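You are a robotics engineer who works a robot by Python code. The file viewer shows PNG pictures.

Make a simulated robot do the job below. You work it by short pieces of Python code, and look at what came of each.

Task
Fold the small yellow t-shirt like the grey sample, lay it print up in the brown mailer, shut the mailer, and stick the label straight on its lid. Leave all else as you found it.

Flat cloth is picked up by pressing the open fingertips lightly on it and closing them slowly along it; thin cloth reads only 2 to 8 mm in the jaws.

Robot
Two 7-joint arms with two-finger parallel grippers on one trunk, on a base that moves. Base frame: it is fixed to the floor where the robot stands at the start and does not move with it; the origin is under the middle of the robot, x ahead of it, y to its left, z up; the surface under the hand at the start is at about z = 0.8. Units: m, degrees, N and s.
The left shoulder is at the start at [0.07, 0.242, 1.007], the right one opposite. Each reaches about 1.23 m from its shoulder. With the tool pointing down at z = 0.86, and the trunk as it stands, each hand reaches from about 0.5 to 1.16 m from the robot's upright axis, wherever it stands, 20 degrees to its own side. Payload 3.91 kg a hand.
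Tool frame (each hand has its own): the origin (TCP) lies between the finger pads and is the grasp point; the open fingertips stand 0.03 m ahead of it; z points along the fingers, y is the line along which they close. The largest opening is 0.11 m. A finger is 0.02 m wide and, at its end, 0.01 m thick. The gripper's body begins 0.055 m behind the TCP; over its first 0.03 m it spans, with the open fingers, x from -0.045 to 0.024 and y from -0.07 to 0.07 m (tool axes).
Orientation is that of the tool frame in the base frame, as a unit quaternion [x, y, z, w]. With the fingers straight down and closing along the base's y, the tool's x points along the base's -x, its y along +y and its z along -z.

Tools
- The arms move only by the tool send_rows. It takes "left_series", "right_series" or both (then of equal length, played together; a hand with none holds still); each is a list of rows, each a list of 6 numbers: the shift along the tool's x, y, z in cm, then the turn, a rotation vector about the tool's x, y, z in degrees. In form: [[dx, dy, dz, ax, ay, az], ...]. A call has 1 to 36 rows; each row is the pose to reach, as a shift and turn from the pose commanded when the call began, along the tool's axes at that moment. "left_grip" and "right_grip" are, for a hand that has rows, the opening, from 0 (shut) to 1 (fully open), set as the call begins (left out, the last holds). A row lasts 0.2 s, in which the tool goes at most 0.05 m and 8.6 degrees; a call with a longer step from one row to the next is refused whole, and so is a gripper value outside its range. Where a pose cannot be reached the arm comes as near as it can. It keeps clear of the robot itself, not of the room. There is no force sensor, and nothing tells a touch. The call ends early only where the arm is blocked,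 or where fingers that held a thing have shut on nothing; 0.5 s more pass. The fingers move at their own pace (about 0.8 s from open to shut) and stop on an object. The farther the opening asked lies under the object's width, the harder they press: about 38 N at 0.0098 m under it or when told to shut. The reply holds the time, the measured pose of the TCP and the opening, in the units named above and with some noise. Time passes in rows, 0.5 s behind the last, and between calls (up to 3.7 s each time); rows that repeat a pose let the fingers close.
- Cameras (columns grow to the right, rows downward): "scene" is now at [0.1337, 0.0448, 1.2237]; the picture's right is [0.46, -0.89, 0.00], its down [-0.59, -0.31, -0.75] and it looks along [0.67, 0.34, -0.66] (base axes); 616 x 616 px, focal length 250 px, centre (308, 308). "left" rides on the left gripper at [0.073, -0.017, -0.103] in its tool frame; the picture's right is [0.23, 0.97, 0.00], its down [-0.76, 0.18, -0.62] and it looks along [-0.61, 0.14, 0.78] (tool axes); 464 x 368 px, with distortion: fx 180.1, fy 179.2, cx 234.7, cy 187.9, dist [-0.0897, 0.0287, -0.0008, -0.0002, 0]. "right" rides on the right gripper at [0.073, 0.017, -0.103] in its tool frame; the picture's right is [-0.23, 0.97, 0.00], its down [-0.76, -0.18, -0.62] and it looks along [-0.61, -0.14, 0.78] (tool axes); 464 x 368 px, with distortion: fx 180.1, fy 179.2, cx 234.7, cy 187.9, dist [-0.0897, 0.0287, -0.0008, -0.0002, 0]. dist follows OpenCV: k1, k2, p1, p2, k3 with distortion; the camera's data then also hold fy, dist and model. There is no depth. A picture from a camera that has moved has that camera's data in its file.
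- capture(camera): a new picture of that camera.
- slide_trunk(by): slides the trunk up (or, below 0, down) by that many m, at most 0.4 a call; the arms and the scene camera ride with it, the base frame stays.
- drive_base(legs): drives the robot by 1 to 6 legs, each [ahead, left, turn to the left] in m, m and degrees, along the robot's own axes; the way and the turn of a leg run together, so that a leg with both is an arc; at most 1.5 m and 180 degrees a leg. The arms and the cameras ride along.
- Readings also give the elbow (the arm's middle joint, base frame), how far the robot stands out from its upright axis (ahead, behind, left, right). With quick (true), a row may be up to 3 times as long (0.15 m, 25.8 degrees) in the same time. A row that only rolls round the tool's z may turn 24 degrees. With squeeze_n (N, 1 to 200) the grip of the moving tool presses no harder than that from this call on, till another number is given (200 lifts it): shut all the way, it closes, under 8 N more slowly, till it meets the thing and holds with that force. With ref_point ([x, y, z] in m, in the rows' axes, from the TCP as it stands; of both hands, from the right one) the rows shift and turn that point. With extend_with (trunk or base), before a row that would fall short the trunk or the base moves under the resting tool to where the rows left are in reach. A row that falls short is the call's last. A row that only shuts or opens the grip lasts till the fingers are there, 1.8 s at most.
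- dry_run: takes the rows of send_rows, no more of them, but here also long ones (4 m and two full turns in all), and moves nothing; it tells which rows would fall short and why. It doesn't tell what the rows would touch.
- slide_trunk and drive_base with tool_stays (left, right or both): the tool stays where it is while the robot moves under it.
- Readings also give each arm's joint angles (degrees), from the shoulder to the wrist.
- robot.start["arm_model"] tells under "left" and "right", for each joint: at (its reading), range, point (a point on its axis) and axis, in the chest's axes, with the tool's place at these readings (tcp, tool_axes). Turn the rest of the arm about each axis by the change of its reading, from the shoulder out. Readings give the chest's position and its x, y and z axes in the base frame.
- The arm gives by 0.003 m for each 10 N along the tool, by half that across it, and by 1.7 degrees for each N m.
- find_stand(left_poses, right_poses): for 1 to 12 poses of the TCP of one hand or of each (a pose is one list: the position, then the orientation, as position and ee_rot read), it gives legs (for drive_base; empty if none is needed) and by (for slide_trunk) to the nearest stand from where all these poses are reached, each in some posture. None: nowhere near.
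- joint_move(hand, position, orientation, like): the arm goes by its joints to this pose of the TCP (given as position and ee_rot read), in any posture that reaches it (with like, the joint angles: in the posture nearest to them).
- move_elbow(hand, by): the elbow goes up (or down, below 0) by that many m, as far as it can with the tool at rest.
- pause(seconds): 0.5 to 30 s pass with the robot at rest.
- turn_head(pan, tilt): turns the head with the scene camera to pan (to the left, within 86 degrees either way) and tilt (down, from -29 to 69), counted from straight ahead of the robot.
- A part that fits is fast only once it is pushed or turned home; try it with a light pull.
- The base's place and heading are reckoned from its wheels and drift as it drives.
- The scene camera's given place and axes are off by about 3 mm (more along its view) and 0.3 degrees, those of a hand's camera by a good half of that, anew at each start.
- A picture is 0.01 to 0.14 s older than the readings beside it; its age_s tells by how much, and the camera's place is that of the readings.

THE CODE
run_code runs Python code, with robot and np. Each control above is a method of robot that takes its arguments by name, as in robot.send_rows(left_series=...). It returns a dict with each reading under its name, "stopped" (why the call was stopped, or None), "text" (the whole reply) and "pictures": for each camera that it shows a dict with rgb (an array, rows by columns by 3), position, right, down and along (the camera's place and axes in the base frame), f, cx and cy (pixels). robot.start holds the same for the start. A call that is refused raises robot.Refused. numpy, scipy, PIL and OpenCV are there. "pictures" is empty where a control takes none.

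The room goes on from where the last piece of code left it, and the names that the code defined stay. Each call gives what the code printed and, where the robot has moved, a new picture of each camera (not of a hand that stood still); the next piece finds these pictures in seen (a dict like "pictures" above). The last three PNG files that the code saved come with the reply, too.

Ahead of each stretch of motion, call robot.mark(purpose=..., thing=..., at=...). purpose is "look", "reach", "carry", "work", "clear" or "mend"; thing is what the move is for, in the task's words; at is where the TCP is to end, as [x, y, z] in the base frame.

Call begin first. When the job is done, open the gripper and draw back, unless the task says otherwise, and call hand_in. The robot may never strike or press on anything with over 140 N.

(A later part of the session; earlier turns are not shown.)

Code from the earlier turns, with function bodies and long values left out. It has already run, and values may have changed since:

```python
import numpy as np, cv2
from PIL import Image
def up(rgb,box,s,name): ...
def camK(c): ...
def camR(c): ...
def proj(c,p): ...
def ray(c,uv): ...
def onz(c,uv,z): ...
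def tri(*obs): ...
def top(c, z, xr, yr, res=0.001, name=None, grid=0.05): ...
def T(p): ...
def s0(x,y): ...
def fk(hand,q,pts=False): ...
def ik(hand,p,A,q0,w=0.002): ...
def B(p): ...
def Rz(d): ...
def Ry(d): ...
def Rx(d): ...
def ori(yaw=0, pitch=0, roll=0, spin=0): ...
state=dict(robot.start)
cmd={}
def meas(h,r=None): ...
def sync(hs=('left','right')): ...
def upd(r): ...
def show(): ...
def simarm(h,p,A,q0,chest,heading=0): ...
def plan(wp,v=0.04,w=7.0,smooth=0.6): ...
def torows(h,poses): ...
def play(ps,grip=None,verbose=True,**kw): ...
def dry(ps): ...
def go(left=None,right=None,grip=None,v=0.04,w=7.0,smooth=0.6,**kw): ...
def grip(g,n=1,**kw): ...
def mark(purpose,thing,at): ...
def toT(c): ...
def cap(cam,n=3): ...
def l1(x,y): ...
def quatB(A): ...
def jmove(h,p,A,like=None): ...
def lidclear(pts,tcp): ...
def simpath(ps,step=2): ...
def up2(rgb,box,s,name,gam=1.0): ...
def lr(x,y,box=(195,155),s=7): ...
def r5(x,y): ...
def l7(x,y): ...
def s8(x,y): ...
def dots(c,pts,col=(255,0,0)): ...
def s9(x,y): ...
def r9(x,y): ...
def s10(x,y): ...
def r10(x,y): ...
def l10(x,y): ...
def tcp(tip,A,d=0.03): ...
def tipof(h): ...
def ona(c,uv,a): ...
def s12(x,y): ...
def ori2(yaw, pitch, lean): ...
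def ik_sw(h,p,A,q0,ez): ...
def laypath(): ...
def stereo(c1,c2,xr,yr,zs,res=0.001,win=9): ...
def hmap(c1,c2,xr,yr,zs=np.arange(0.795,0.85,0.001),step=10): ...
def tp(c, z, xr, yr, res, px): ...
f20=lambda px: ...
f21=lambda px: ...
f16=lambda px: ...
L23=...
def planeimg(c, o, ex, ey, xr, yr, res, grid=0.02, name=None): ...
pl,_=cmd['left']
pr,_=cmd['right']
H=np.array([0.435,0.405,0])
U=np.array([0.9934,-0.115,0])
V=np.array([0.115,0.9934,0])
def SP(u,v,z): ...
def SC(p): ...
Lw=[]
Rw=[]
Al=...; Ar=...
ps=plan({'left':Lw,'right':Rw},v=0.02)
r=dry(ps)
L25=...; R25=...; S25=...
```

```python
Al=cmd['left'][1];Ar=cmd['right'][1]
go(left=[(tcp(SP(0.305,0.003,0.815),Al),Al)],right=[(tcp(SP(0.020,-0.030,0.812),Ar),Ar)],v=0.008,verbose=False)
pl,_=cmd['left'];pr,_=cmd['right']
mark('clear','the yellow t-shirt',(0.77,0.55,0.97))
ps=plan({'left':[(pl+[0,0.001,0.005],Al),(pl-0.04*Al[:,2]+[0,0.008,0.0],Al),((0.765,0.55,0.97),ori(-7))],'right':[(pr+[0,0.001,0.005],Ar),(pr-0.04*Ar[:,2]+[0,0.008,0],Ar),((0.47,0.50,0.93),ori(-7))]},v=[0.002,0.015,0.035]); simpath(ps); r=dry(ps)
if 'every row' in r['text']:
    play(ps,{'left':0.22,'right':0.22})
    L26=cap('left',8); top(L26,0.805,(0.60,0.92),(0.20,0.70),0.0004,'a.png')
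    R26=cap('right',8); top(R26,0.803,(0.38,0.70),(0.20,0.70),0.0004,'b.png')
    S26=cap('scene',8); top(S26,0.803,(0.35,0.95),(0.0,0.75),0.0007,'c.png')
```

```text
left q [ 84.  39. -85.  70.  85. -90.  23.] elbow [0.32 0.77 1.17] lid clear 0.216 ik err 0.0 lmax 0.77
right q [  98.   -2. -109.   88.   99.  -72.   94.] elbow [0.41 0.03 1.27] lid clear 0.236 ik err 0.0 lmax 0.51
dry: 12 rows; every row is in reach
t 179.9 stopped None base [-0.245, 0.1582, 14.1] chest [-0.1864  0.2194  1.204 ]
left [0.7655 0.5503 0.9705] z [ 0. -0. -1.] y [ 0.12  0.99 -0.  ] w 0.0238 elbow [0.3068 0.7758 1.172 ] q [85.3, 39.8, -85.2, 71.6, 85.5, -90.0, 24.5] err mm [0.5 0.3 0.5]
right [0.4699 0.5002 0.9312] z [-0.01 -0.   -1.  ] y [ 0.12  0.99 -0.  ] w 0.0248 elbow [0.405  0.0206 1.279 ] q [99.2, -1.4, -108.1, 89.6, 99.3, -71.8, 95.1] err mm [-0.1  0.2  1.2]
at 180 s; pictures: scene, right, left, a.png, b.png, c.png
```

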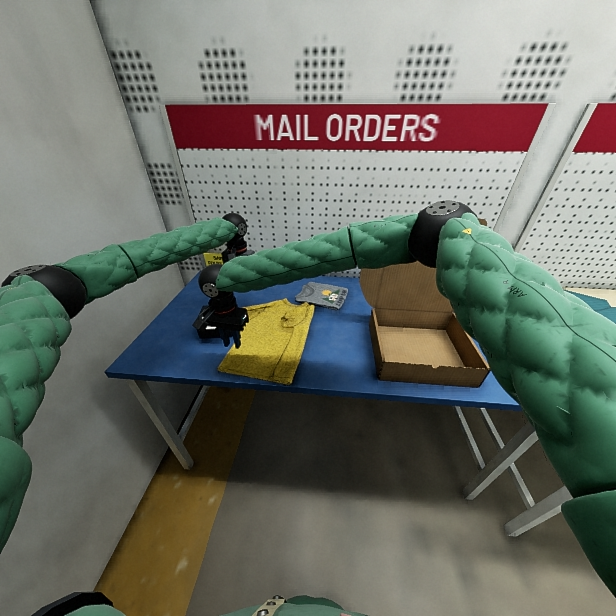

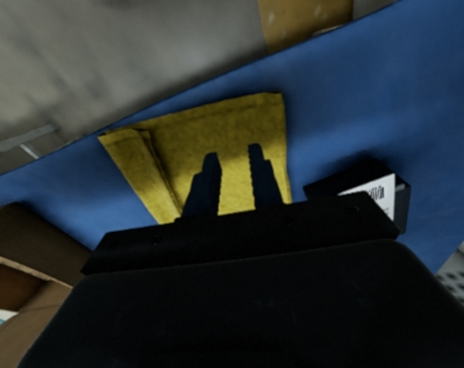

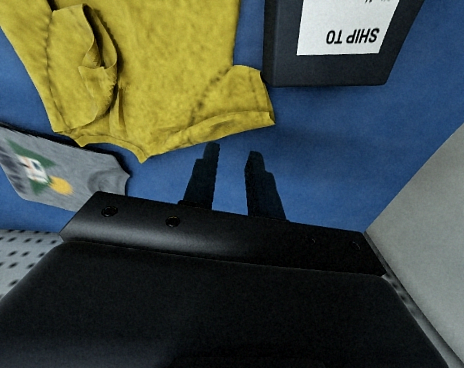

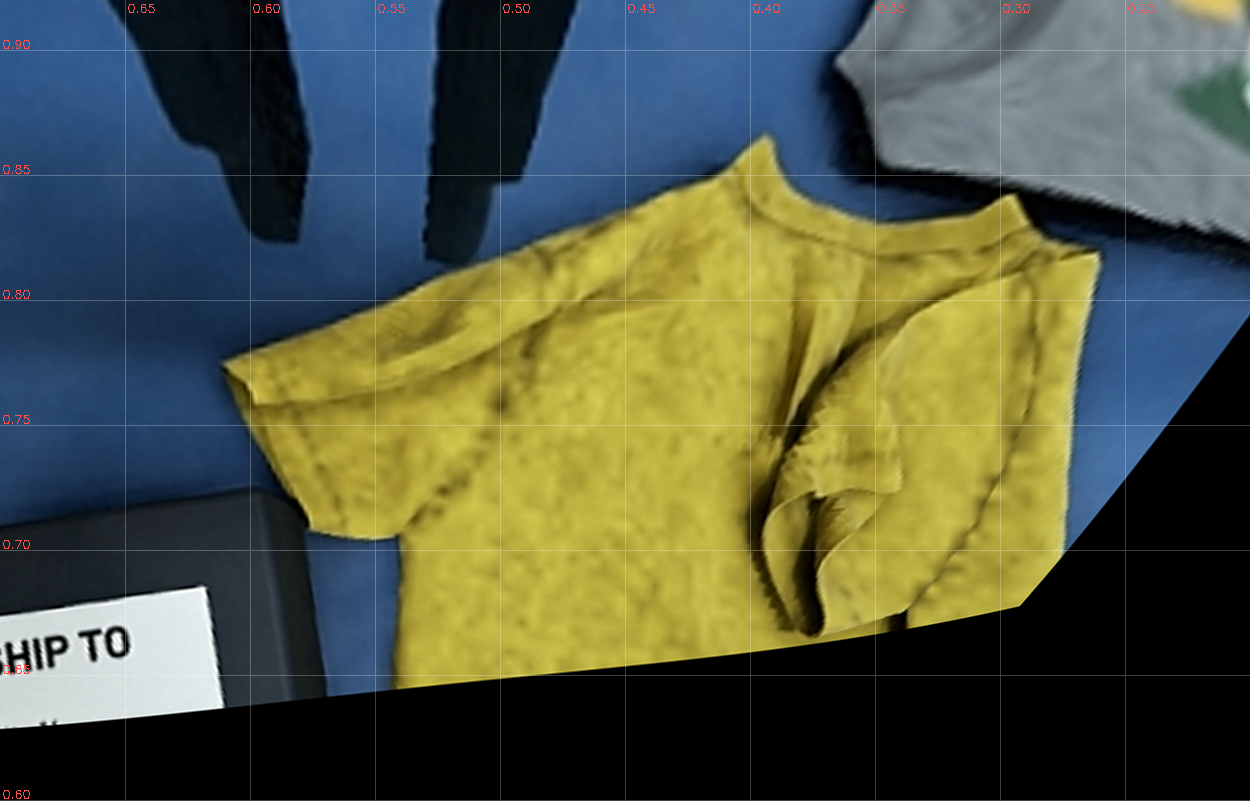

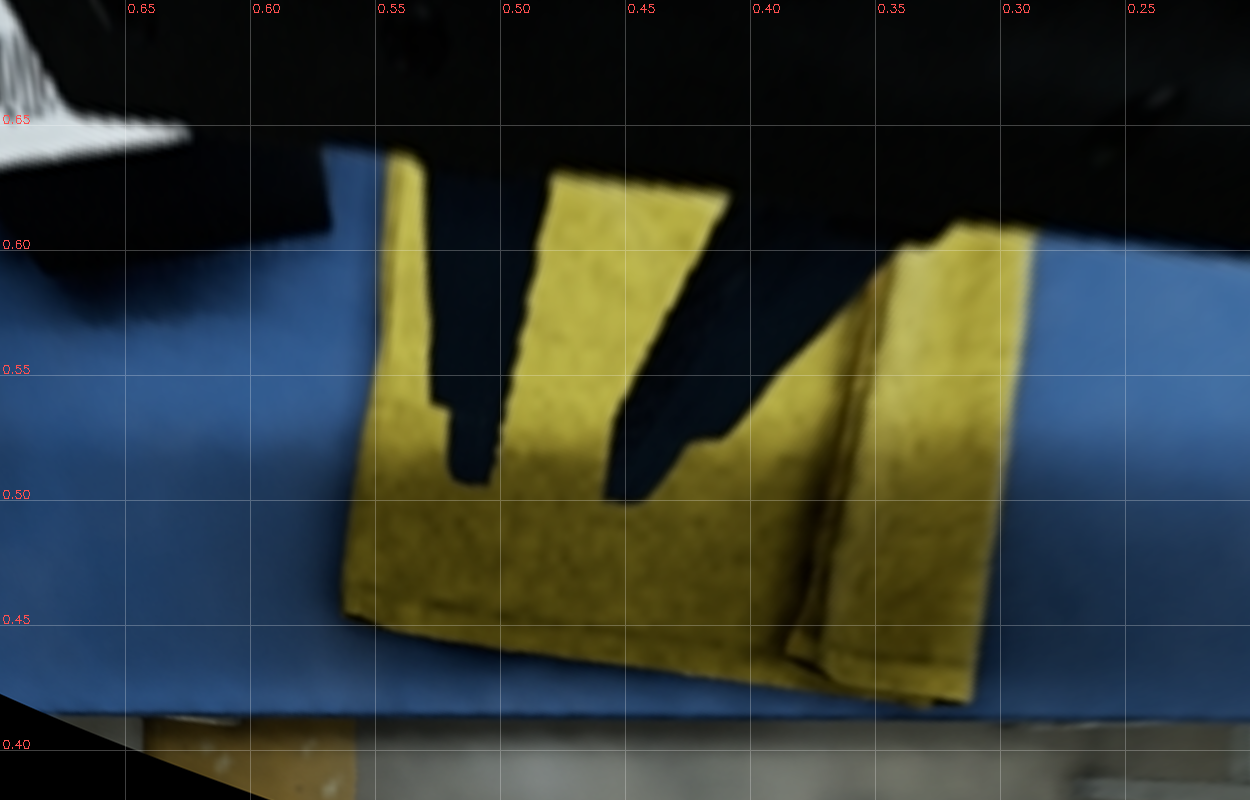

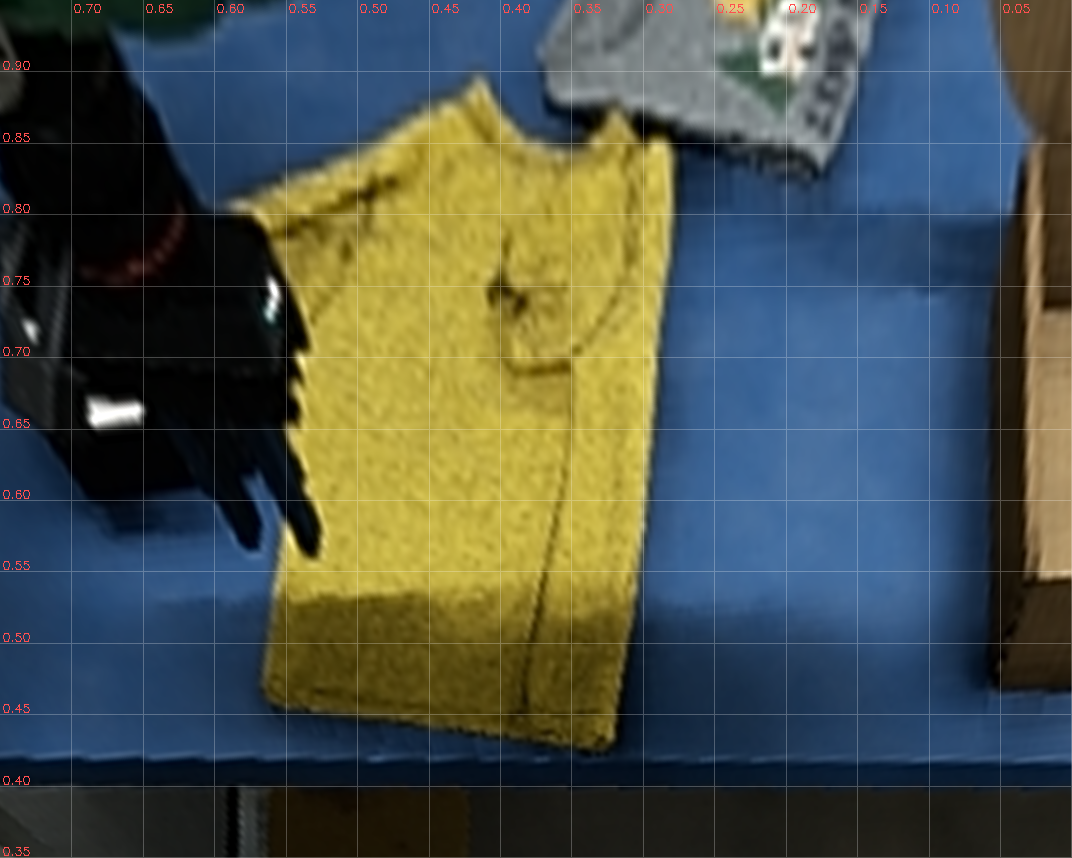

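```python
Al=ori(-7,0,-2); Ar=ori(-7,0,-2.5)
ps=plan({'left':[(tcp((0.757,0.588,0.85),Al),Al),(tcp((0.757,0.588,0.8012),Al),Al)],'right':[(tcp(SP(0.021,0.1515,0.84),Ar),Ar),(tcp(SP(0.021,0.1515,0.8005),Ar),Ar)]},v=[0.03,0.014]); r=dry(ps)
if 'every row' in r['text']:
    mark('reach','the left edge of the yellow t-shirt',ps['left'][-1][0])
    play(ps,{'left':0.34,'right':0.28})
    L25=cap('left',4); R25=cap('right',4); up2(np.hstack([L25['rgb'][:220,140:330],R25['rgb'][:220,140:330]]),(0,0,380,220),4,'a.png',0.7)
```

```text
dry: 9 rows; every row is in reach
t 182.2 stopped None base [-0.245, 0.1582, 14.1] chest [-0.1871  0.2202  1.2041]
left [0.7572 0.5884 0.8327] z [-0.   -0.03 -1.  ] y [ 0.12  0.99 -0.03] w 0.038 elbow [0.2913 0.7838 1.109 ] q [76.8, 41.0, -85.9, 68.3, 83.4, -81.0, 20.2] err mm [ 0.1 -0.7  1.5]
right [0.4722 0.5546 0.8318] z [-0.01 -0.04 -1.  ] y [ 0.12  0.99 -0.04] w 0.0307 elbow [0.3977 0.0946 1.21  ] q [92.1, -9.4, -112.1, 78.9, 96.3, -70.6, 93.8] err mm [-1.2  0.3  1.3]
at 182 s; pictures: scene, right, left, a.png
```

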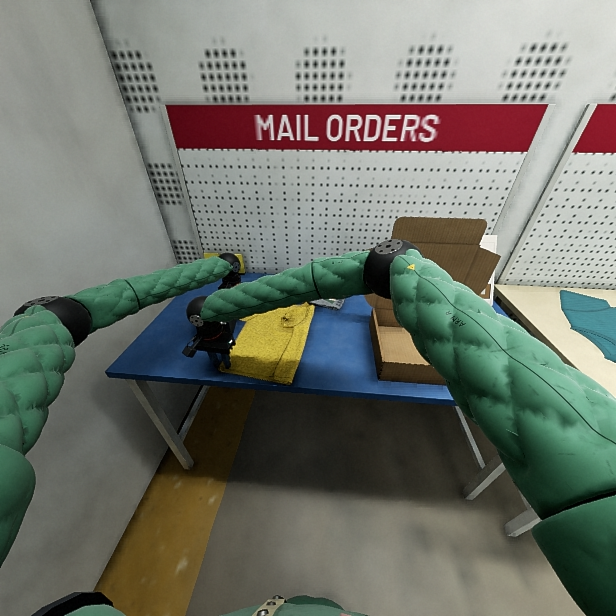

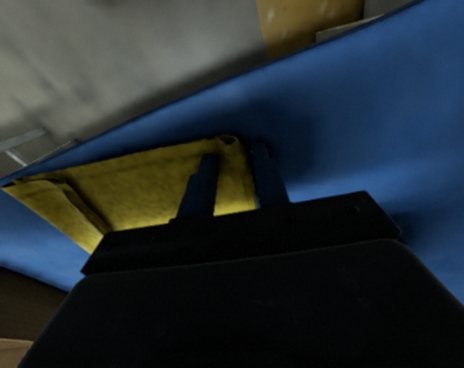

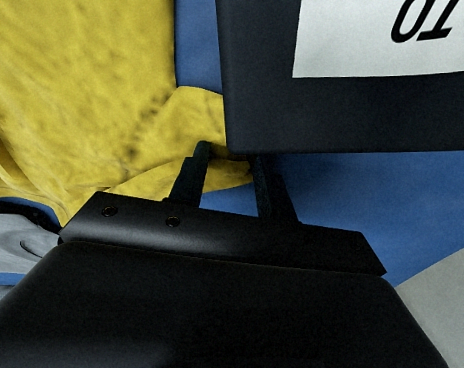

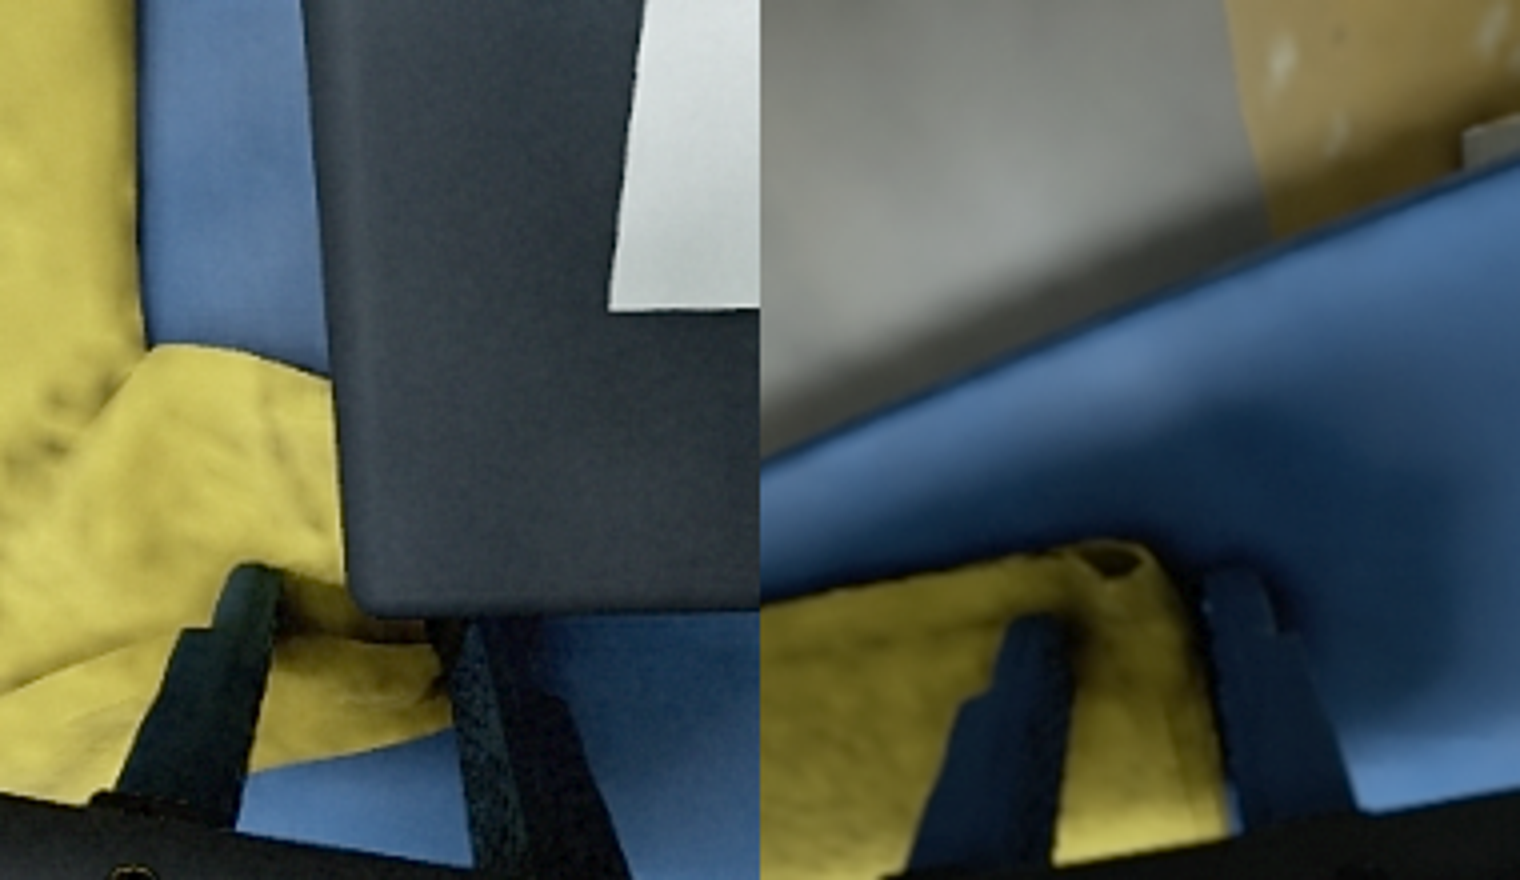

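```python
pl,_=cmd['left'];pr,_=cmd['right']
sh=[0.003,0.007,0.008,0.008,0.008,0.008]
play({'left':[(pl-s*V,Al) for s in sh],'right':[(pr-s*V,Ar) for s in sh]},{'left':0,'right':0})
print(SC(tipof('left')),SC(tipof('right')))
if 0.0012<state['left_grip_width']<0.012 and 0.0012<state['right_grip_width']<0.012:
    u=SC(tipof('left'))[0]; Lw=[];Rw=[]
    for (vl,zl,vr,zr,rl,rr) in [(0.192,0.848,0.134,0.822,0,0),(0.135,0.892,0.105,0.845,8,8),(0.058,0.888,0.070,0.846,17,17),(0.005,0.855,0.045,0.830,26,26),(-0.020,0.825,0.030,0.813,30,30)]:
        Al=ori(-7,0,rl);Ar=ori(-7,0,rr)
        Lw.append((tcp(SP(u,vl,zl),Al),Al)); Rw.append((tcp(SP(0.021,vr,zr),Ar),Ar))
    ps=plan({'left':Lw,'right':Rw},v=0.022); simpath(ps); r=dry(ps)
    if 'every row' in r['text']:
        mark('work','the yellow t-shirt',ps['left'][-1][0])
        play(ps)
        L25=cap('left',4); R25=cap('right',4); up2(np.hstack([L25['rgb'][:220],R25['rgb'][:220]]),(0,0,928,220),2,'a.png',0.7)
        S25=cap('scene',8); top(S25,0.807,(0.35,0.95),(0.0,0.75),0.0007,'c.png')
```

```text
t 183.8 stopped None base [-0.245, 0.1582, 14.1] chest [-0.1871  0.2199  1.2055]
left [0.7571 0.5807 0.8328] z [ 0.   -0.03 -1.  ] y [ 0.12  0.99 -0.03] w 0.0053 elbow [0.2927 0.7814 1.109 ] q [76.6, 40.6, -85.7, 68.6, 83.3, -80.8, 20.7] err mm [ 0.9 -0.4  1.6]
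right [0.4717 0.5471 0.8319] z [-0.01 -0.05 -1.  ] y [ 0.12  0.99 -0.05] w 0.0026 elbow [0.3987 0.0902 1.215 ] q [92.5, -8.9, -112.6, 79.7, 96.5, -70.3, 94.0] err mm [-0.8  0.7  1.4]
[0.2999 0.2106 0.8028] [0.0201 0.144  0.8019]
left q [ 82.  19. -99.  71.  66. -98.  46.] elbow [0.39 0.6  1.13] lid clear 0.061 ik err 0.0 lmax 0.78
right q [  87.   17. -110.  104.   78.  -41.   99.] elbow [ 0.4  -0.15  1.17] lid clear 0.148 ik err 0.0 lmax 0.55
dry: 17 rows; every row is in reach
t 188.5 stopped None base [-0.245, 0.1582, 14.1] chest [-0.1863  0.2157  1.2045]
left [0.7297 0.3359 0.8506] z [ 0.06  0.5  -0.87] y [0.1  0.86 0.5 ] w 0.0043 elbow [0.3857 0.6088 1.137 ] q [83.1, 20.1, -98.8, 72.6, 66.0, -99.2, 47.3] err mm [ 1.   0.2 -0.4]
right [0.4572 0.4183 0.8396] z [ 0.06  0.5  -0.86] y [0.1  0.86 0.5 ] w 0.0026 elbow [ 0.3981 -0.1477  1.179 ] q [88.5, 16.5, -109.8, 105.2, 76.6, -41.1, 100.7] err mm [-0.3  0.8  0.6]
at 189 s; pictures: scene, right, left, a.png, c.png
```

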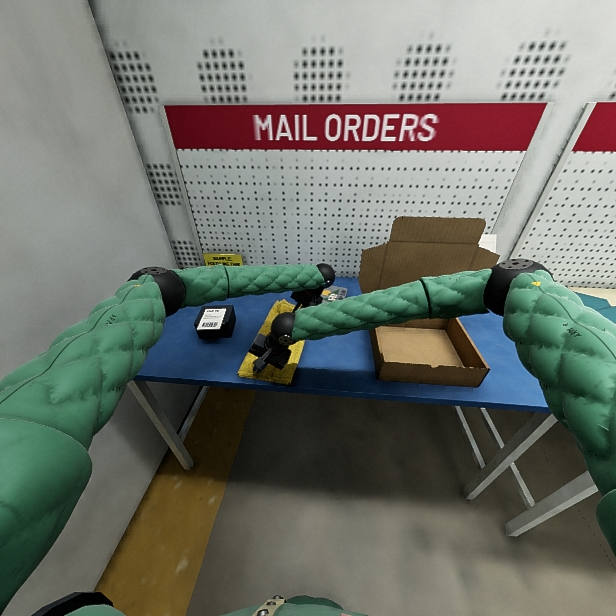

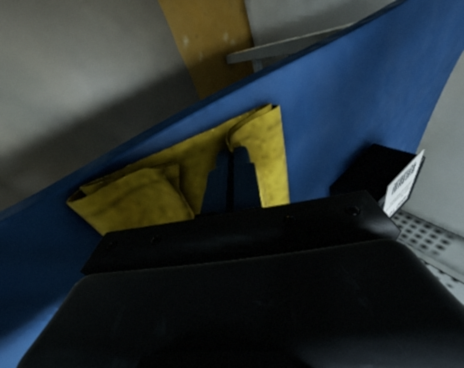

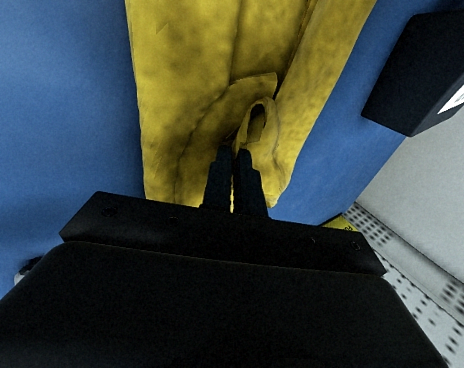

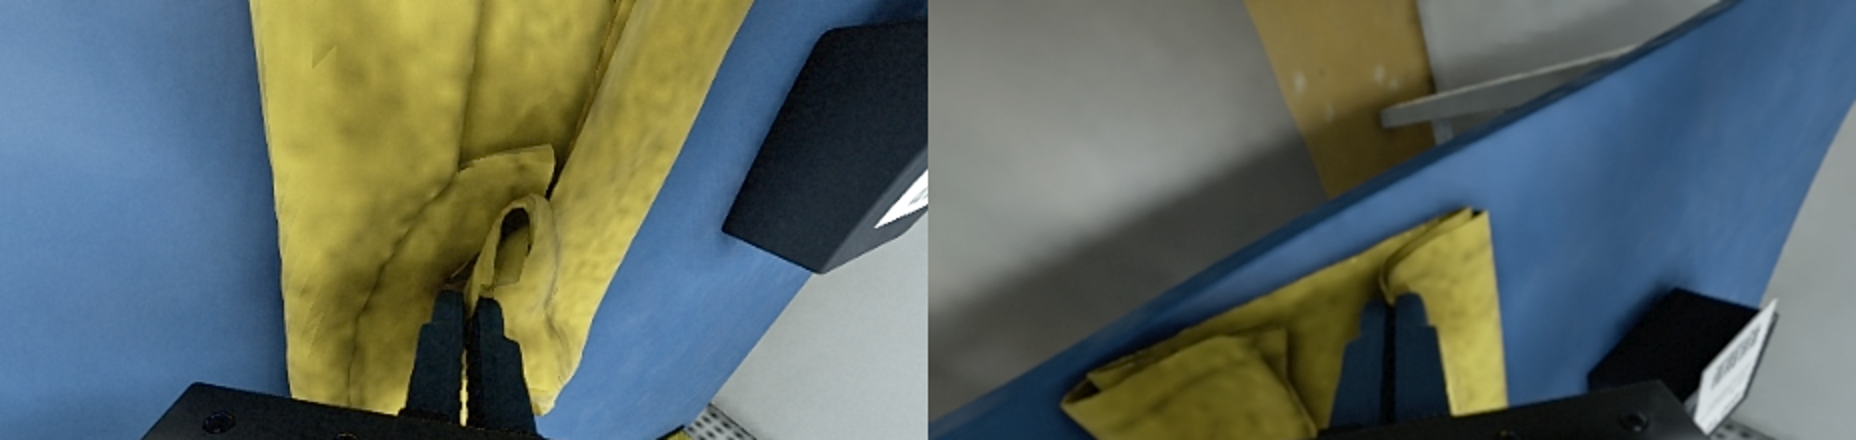

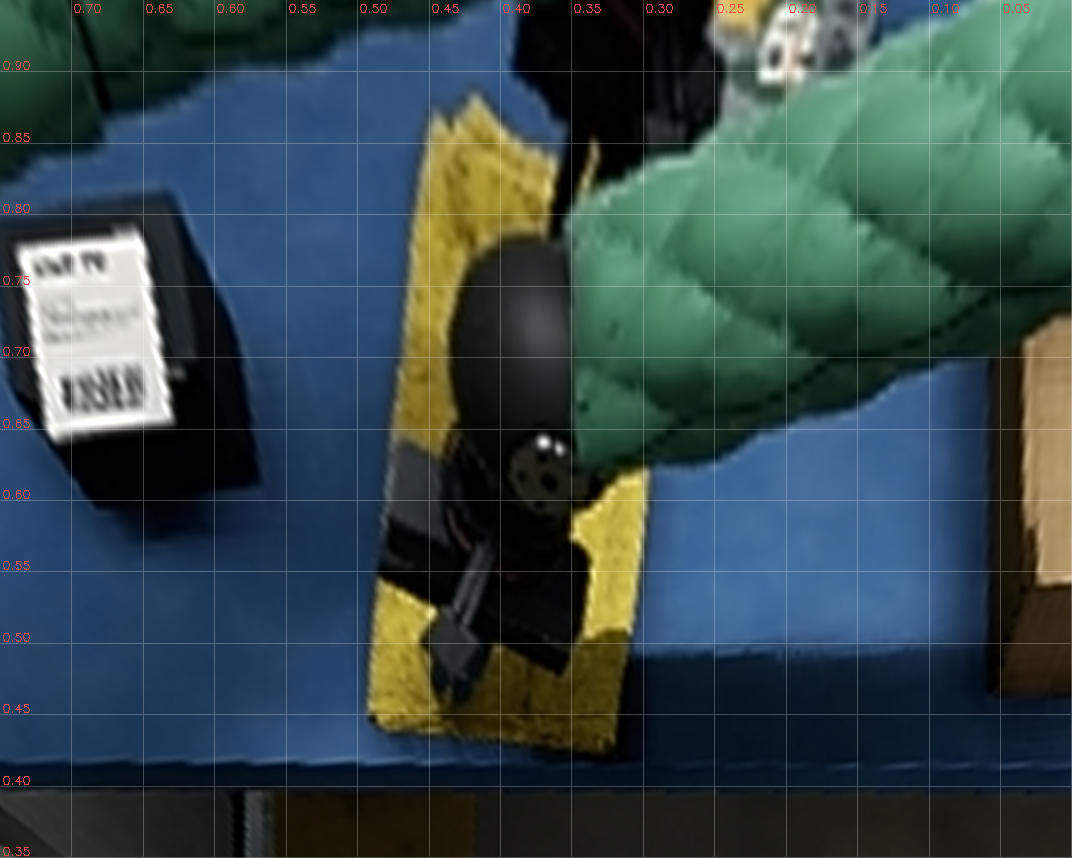

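```python
Al=cmd['left'][1];Ar=cmd['right'][1]
go(left=[(tcp(SP(u,-0.022,0.816),Al),Al)],v=0.008,verbose=False)
pl,_=cmd['left'];pr,_=cmd['right']
mark('clear','the yellow t-shirt',(0.80,0.44,0.97))
ps=plan({'left':[(pl+[0,-0.001,0.005],Al),(pl-0.045*Al[:,2]+[0,-0.008,0.0],Al),((0.775,0.42,0.98),ori(-10))],'right':[(pr+[0,-0.001,0.005],Ar),(pr-0.04*Ar[:,2]+[0,-0.008,0],Ar),((0.60,0.22,0.97),ori(20))]},v=[0.002,0.015,0.035]); simpath(ps); r=dry(ps)
if 'every row' in r['text']:
    play(ps,{'left':0.22,'right':0.22})
    L27=cap('left',8); top(L27,0.815,(0.64,0.92),(0.20,0.52),0.0003,'a.png',grid=0.02)
    S27=cap('scene',8); top(S27,0.807,(0.35,0.95),(0.0,0.75),0.0007,'c.png')
```

```text
left q [ 84.  31. -84.  69.  85. -91.  28.] elbow [0.36 0.7  1.16] lid clear 0.041 ik err 0.0 lmax 0.7
right q [ 101.   23. -111.   94.  100.  -74.   47.] elbow [ 0.38 -0.21  1.29] lid clear 0.097 ik err 0.0 lmax 0.35
dry: 15 rows; every row is in reach
t 194.0 stopped None base [-0.245, 0.1582, 14.1] chest [-0.1858  0.2159  1.2032]
left [0.7748 0.4204 0.9802] z [ 0. -0. -1.] y [ 0.17  0.99 -0.  ] w 0.0244 elbow [0.35   0.7053 1.167 ] q [85.1, 31.1, -83.6, 70.6, 84.2, -91.7, 29.2] err mm [-0.2  0.4  0.2]
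right [0.5996 0.221  0.9701] z [-0.    0.01 -1.  ] y [-0.34  0.94  0.01] w 0.0248 elbow [ 0.369  -0.2105  1.309 ] q [103.4, 23.4, -111.7, 95.0, 100.8, -72.5, 48.0] err mm [-0.4  1.   0.1]
at 194 s; pictures: scene, right, left, a.png, c.png
```

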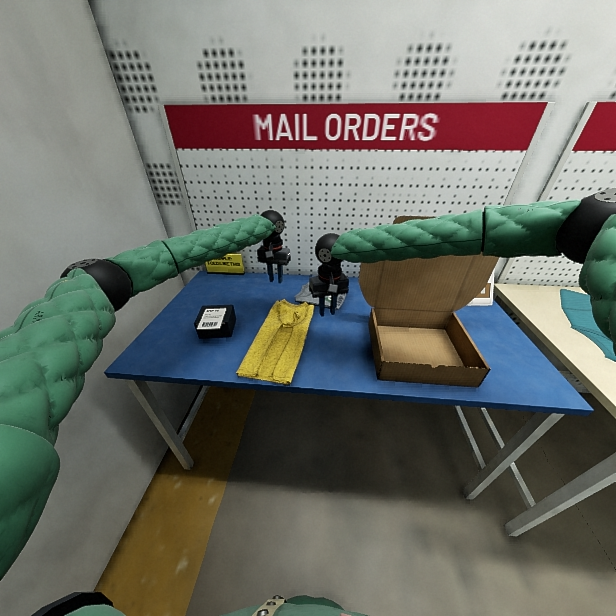

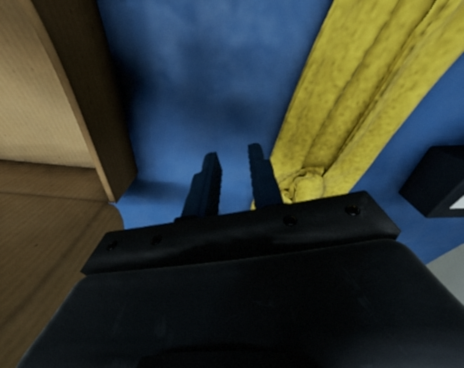

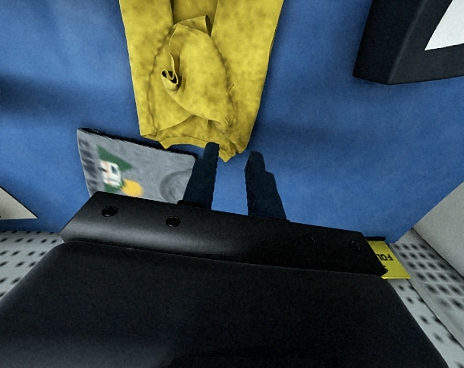

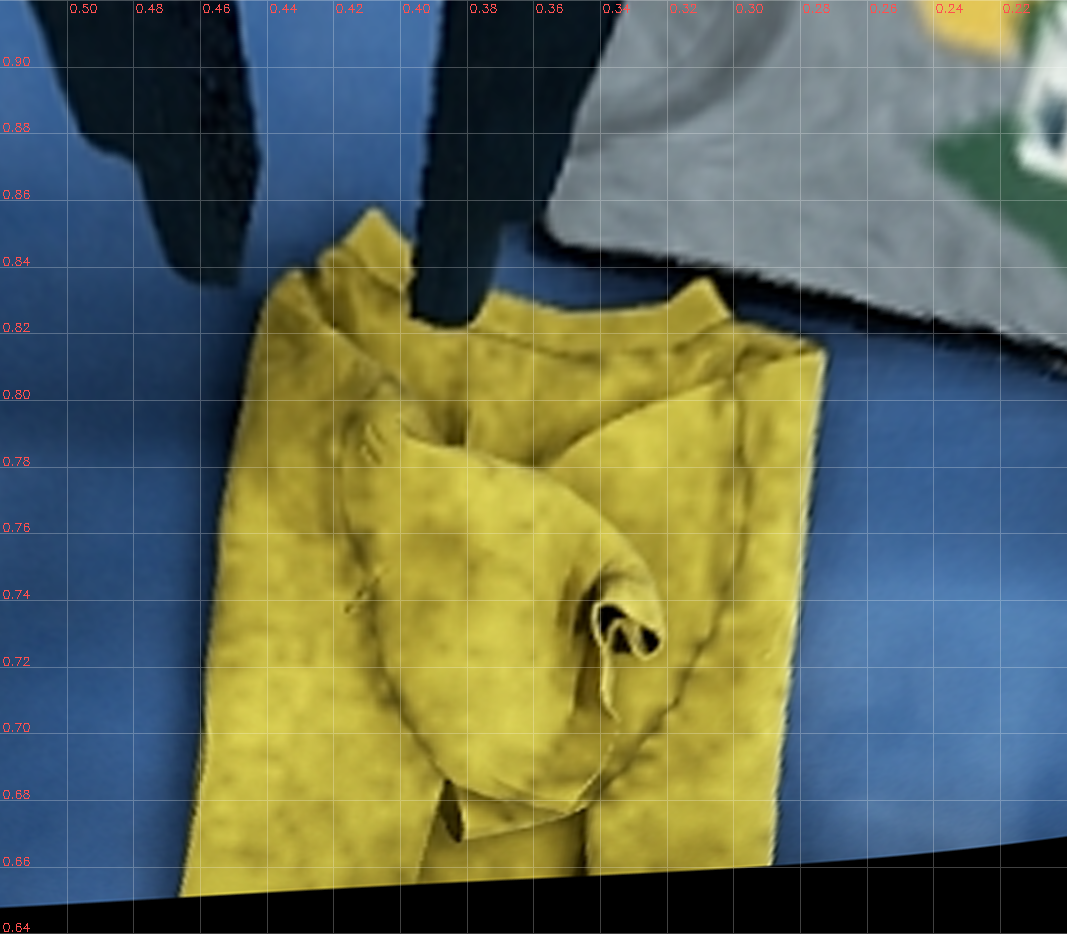

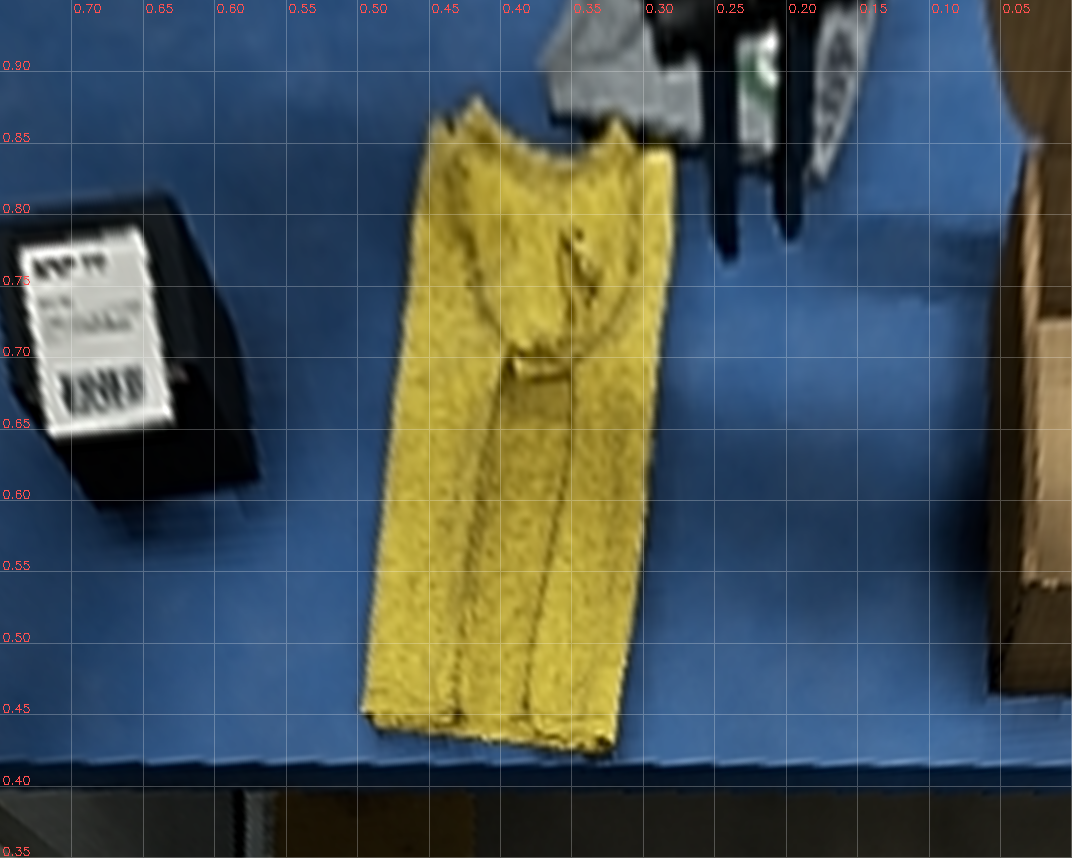

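```python
Al=ori2(-97,8,-3); Ar=ori2(77,0,-3)
gl=np.array([0.829,0.424,0.803]); gr=np.array([0.803,0.294,0.803])
ps=plan({'left':[(tcp(gl+[-0.01,0.01,0.09],Al),Al),(tcp(gl+[0,0,0.05],Al),Al)],'right':[(tcp(gr+[-0.03,0,0.09],Ar),Ar),(tcp(gr+[0,0,0.05],Ar),Ar)]},v=[0.035,0.02],w=8); simpath(ps)
ps2={h:ps[h]+[(tcp(g,A_),A_)] for h,g,A_ in(('left',gl,Al),('right',gr,Ar))}; simpath(ps2,step=50); r=dry(ps2)
```

```text
left q [ 79.  23. -82.  49.  90. -86. -72.] elbow [0.38 0.63 1.11] lid clear 0.245 ik err 0.0 lmax 0.7
right q [  88.   -0. -107.   41.  103.  -80.  -37.] elbow [0.42 0.01 1.17] lid clear 0.023 ik err 0.0 lmax 0.29
left q [ 76.  22. -82.  46.  88. -83. -74.] elbow [0.38 0.62 1.09] lid clear 0.245 ik err 0.0 lmax 0.7
right q [  84.   -1. -108.   38.  103.  -78.  -39.] elbow [0.41 0.02 1.14] lid clear 0.028 ik err 0.0 lmax 0.29
dry: 17 rows; every row is in reach
at 194 s; pictures: scene
```

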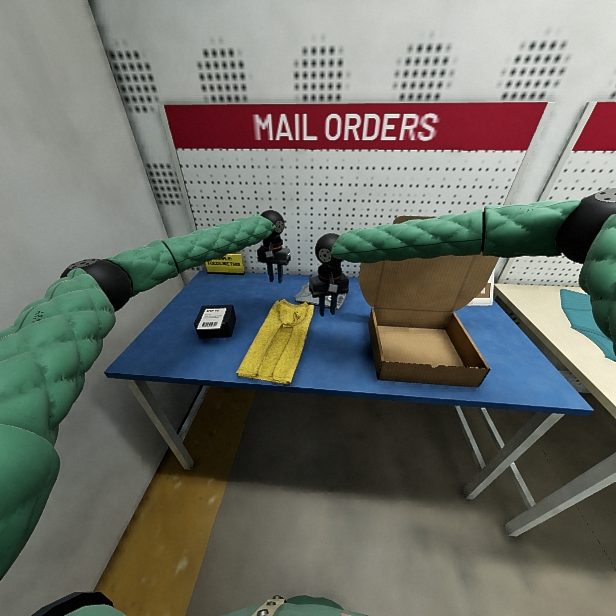

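```python
mark('reach','the shoulders of the yellow t-shirt',tcp(gl,Al))
play(ps,{'left':0.35,'right':0.33})
L28=cap('left',6); R28=cap('right',6)
def fing(g,A_,w): return [g+s*(w/2+k)*A_[:,1]+t*0.01*A_[:,0] for s in(-1,1) for t in(-1,1) for k in(0,0.01)]
up2(np.hstack([dots(L28,fing(gl,Al,0.0385))[20:210,140:330],dots(R28,fing(gr,Ar,0.036))[20:210,140:330]]),(0,0,380,190),4,'a.png',0.7)
```

```text
t 197.7 stopped None base [-0.245, 0.1582, 14.1] chest [-0.1845  0.2172  1.2046]
left [0.8307 0.4284 0.8832] z [-0.07 -0.14 -0.99] y [ 0.99 -0.12 -0.05] w 0.0383 elbow [0.3697 0.6478 1.121 ] q [79.9, 24.4, -82.8, 52.0, 89.4, -85.9, -70.1] err mm [-0.4  0.2  0.6]
right [0.8039 0.2953 0.8842] z [-0.05  0.   -1.  ] y [-0.97  0.23  0.05] w 0.0366 elbow [ 0.4113 -0.0077  1.185 ] q [88.9, 1.7, -106.0, 44.5, 102.6, -79.7, -35.5] err mm [-0.7  1.3  1.2]
at 198 s; pictures: scene, right, left, a.png
```

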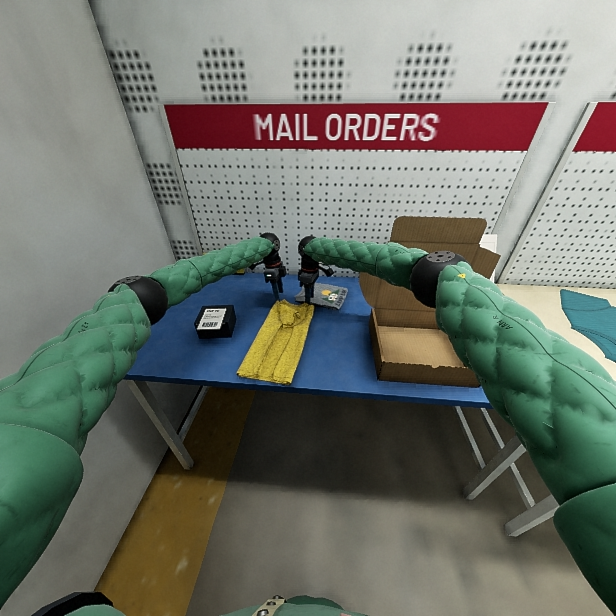

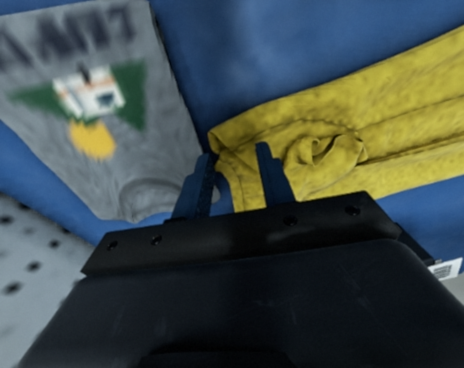

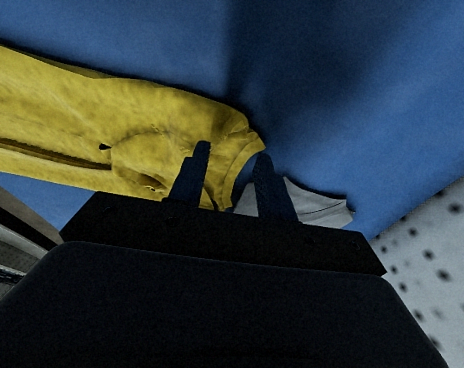

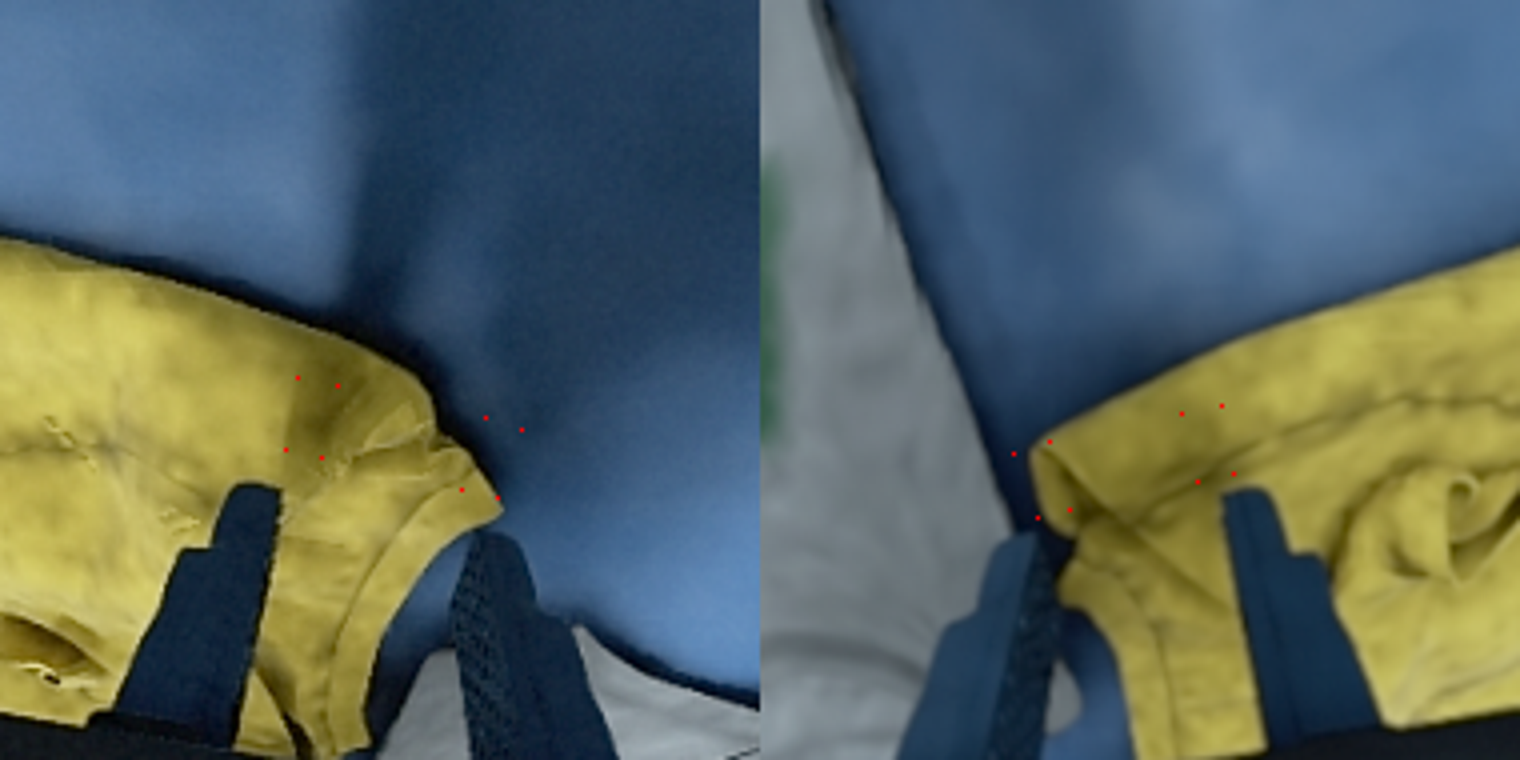

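```python
gl=np.array([0.827,0.424,0.8025]); gr=np.array([0.8055,0.293,0.8025])
go(left=[(tcp(gl,Al),Al)],right=[(tcp(gr,Ar),Ar)],v=0.013)
L28=cap('left',3); R28=cap('right',3)
pl,_=cmd['left'];pr,_=cmd['right']
sh=[0.003,0.007,0.009,0.009,0.009,0.009]
play({'left':[(pl-s*U,Al) for s in sh],'right':[(pr-s*U,Ar) for s in sh]},{'left':0,'right':0})
L29=cap('left',3); R29=cap('right',3)
up2(np.vstack([np.hstack([L28['rgb'][60:210,140:330],R28['rgb'][60:210,140:330]]),np.hstack([L29['rgb'][60:210,140:330],R29['rgb'][60:210,140:330]])]),(0,0,380,300),4,'a.png',0.7)
print(SC(tipof('left')),SC(tipof('right')))
```

```text
t 199.3 stopped None base [-0.2449, 0.1582, 14.1] chest [-0.1847  0.2171  1.2046]
left [0.8302 0.4284 0.8329] z [-0.07 -0.14 -0.99] y [ 0.99 -0.12 -0.05] w 0.0383 elbow [0.369  0.6366 1.094 ] q [76.9, 23.2, -82.4, 49.4, 87.9, -83.6, -71.7] err mm [1.1 0.2 0.8]
right [0.808  0.2946 0.8324] z [-0.06  0.   -1.  ] y [-0.97  0.23  0.06] w 0.0366 elbow [0.4075 0.0097 1.149 ] q [85.0, -0.1, -105.4, 39.9, 100.6, -78.1, -37.7] err mm [ 0.9  1.6 -0.1]
t 201.2 stopped None base [-0.245, 0.1582, 14.1] chest [-0.1853  0.2173  1.2067]
left [0.8201 0.4293 0.834 ] z [-0.07 -0.14 -0.99] y [ 0.99 -0.12 -0.05] w 0.004 elbow [0.3631 0.6505 1.094 ] q [76.5, 24.7, -82.3, 52.4, 87.6, -83.3, -70.1] err mm [0.  0.2 1.9]
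right [0.7978 0.2958 0.8339] z [-0.05  0.   -1.  ] y [-0.97  0.23  0.05] w 0.005 elbow [ 0.4096 -0.0022  1.157 ] q [85.9, 1.1, -107.0, 43.4, 101.5, -76.8, -35.7] err mm [-0.4  1.8  1.4]
[0.3783 0.0641 0.8044] [ 0.3713 -0.0669  0.8039]
at 201 s; pictures: scene, right, left, a.png
```

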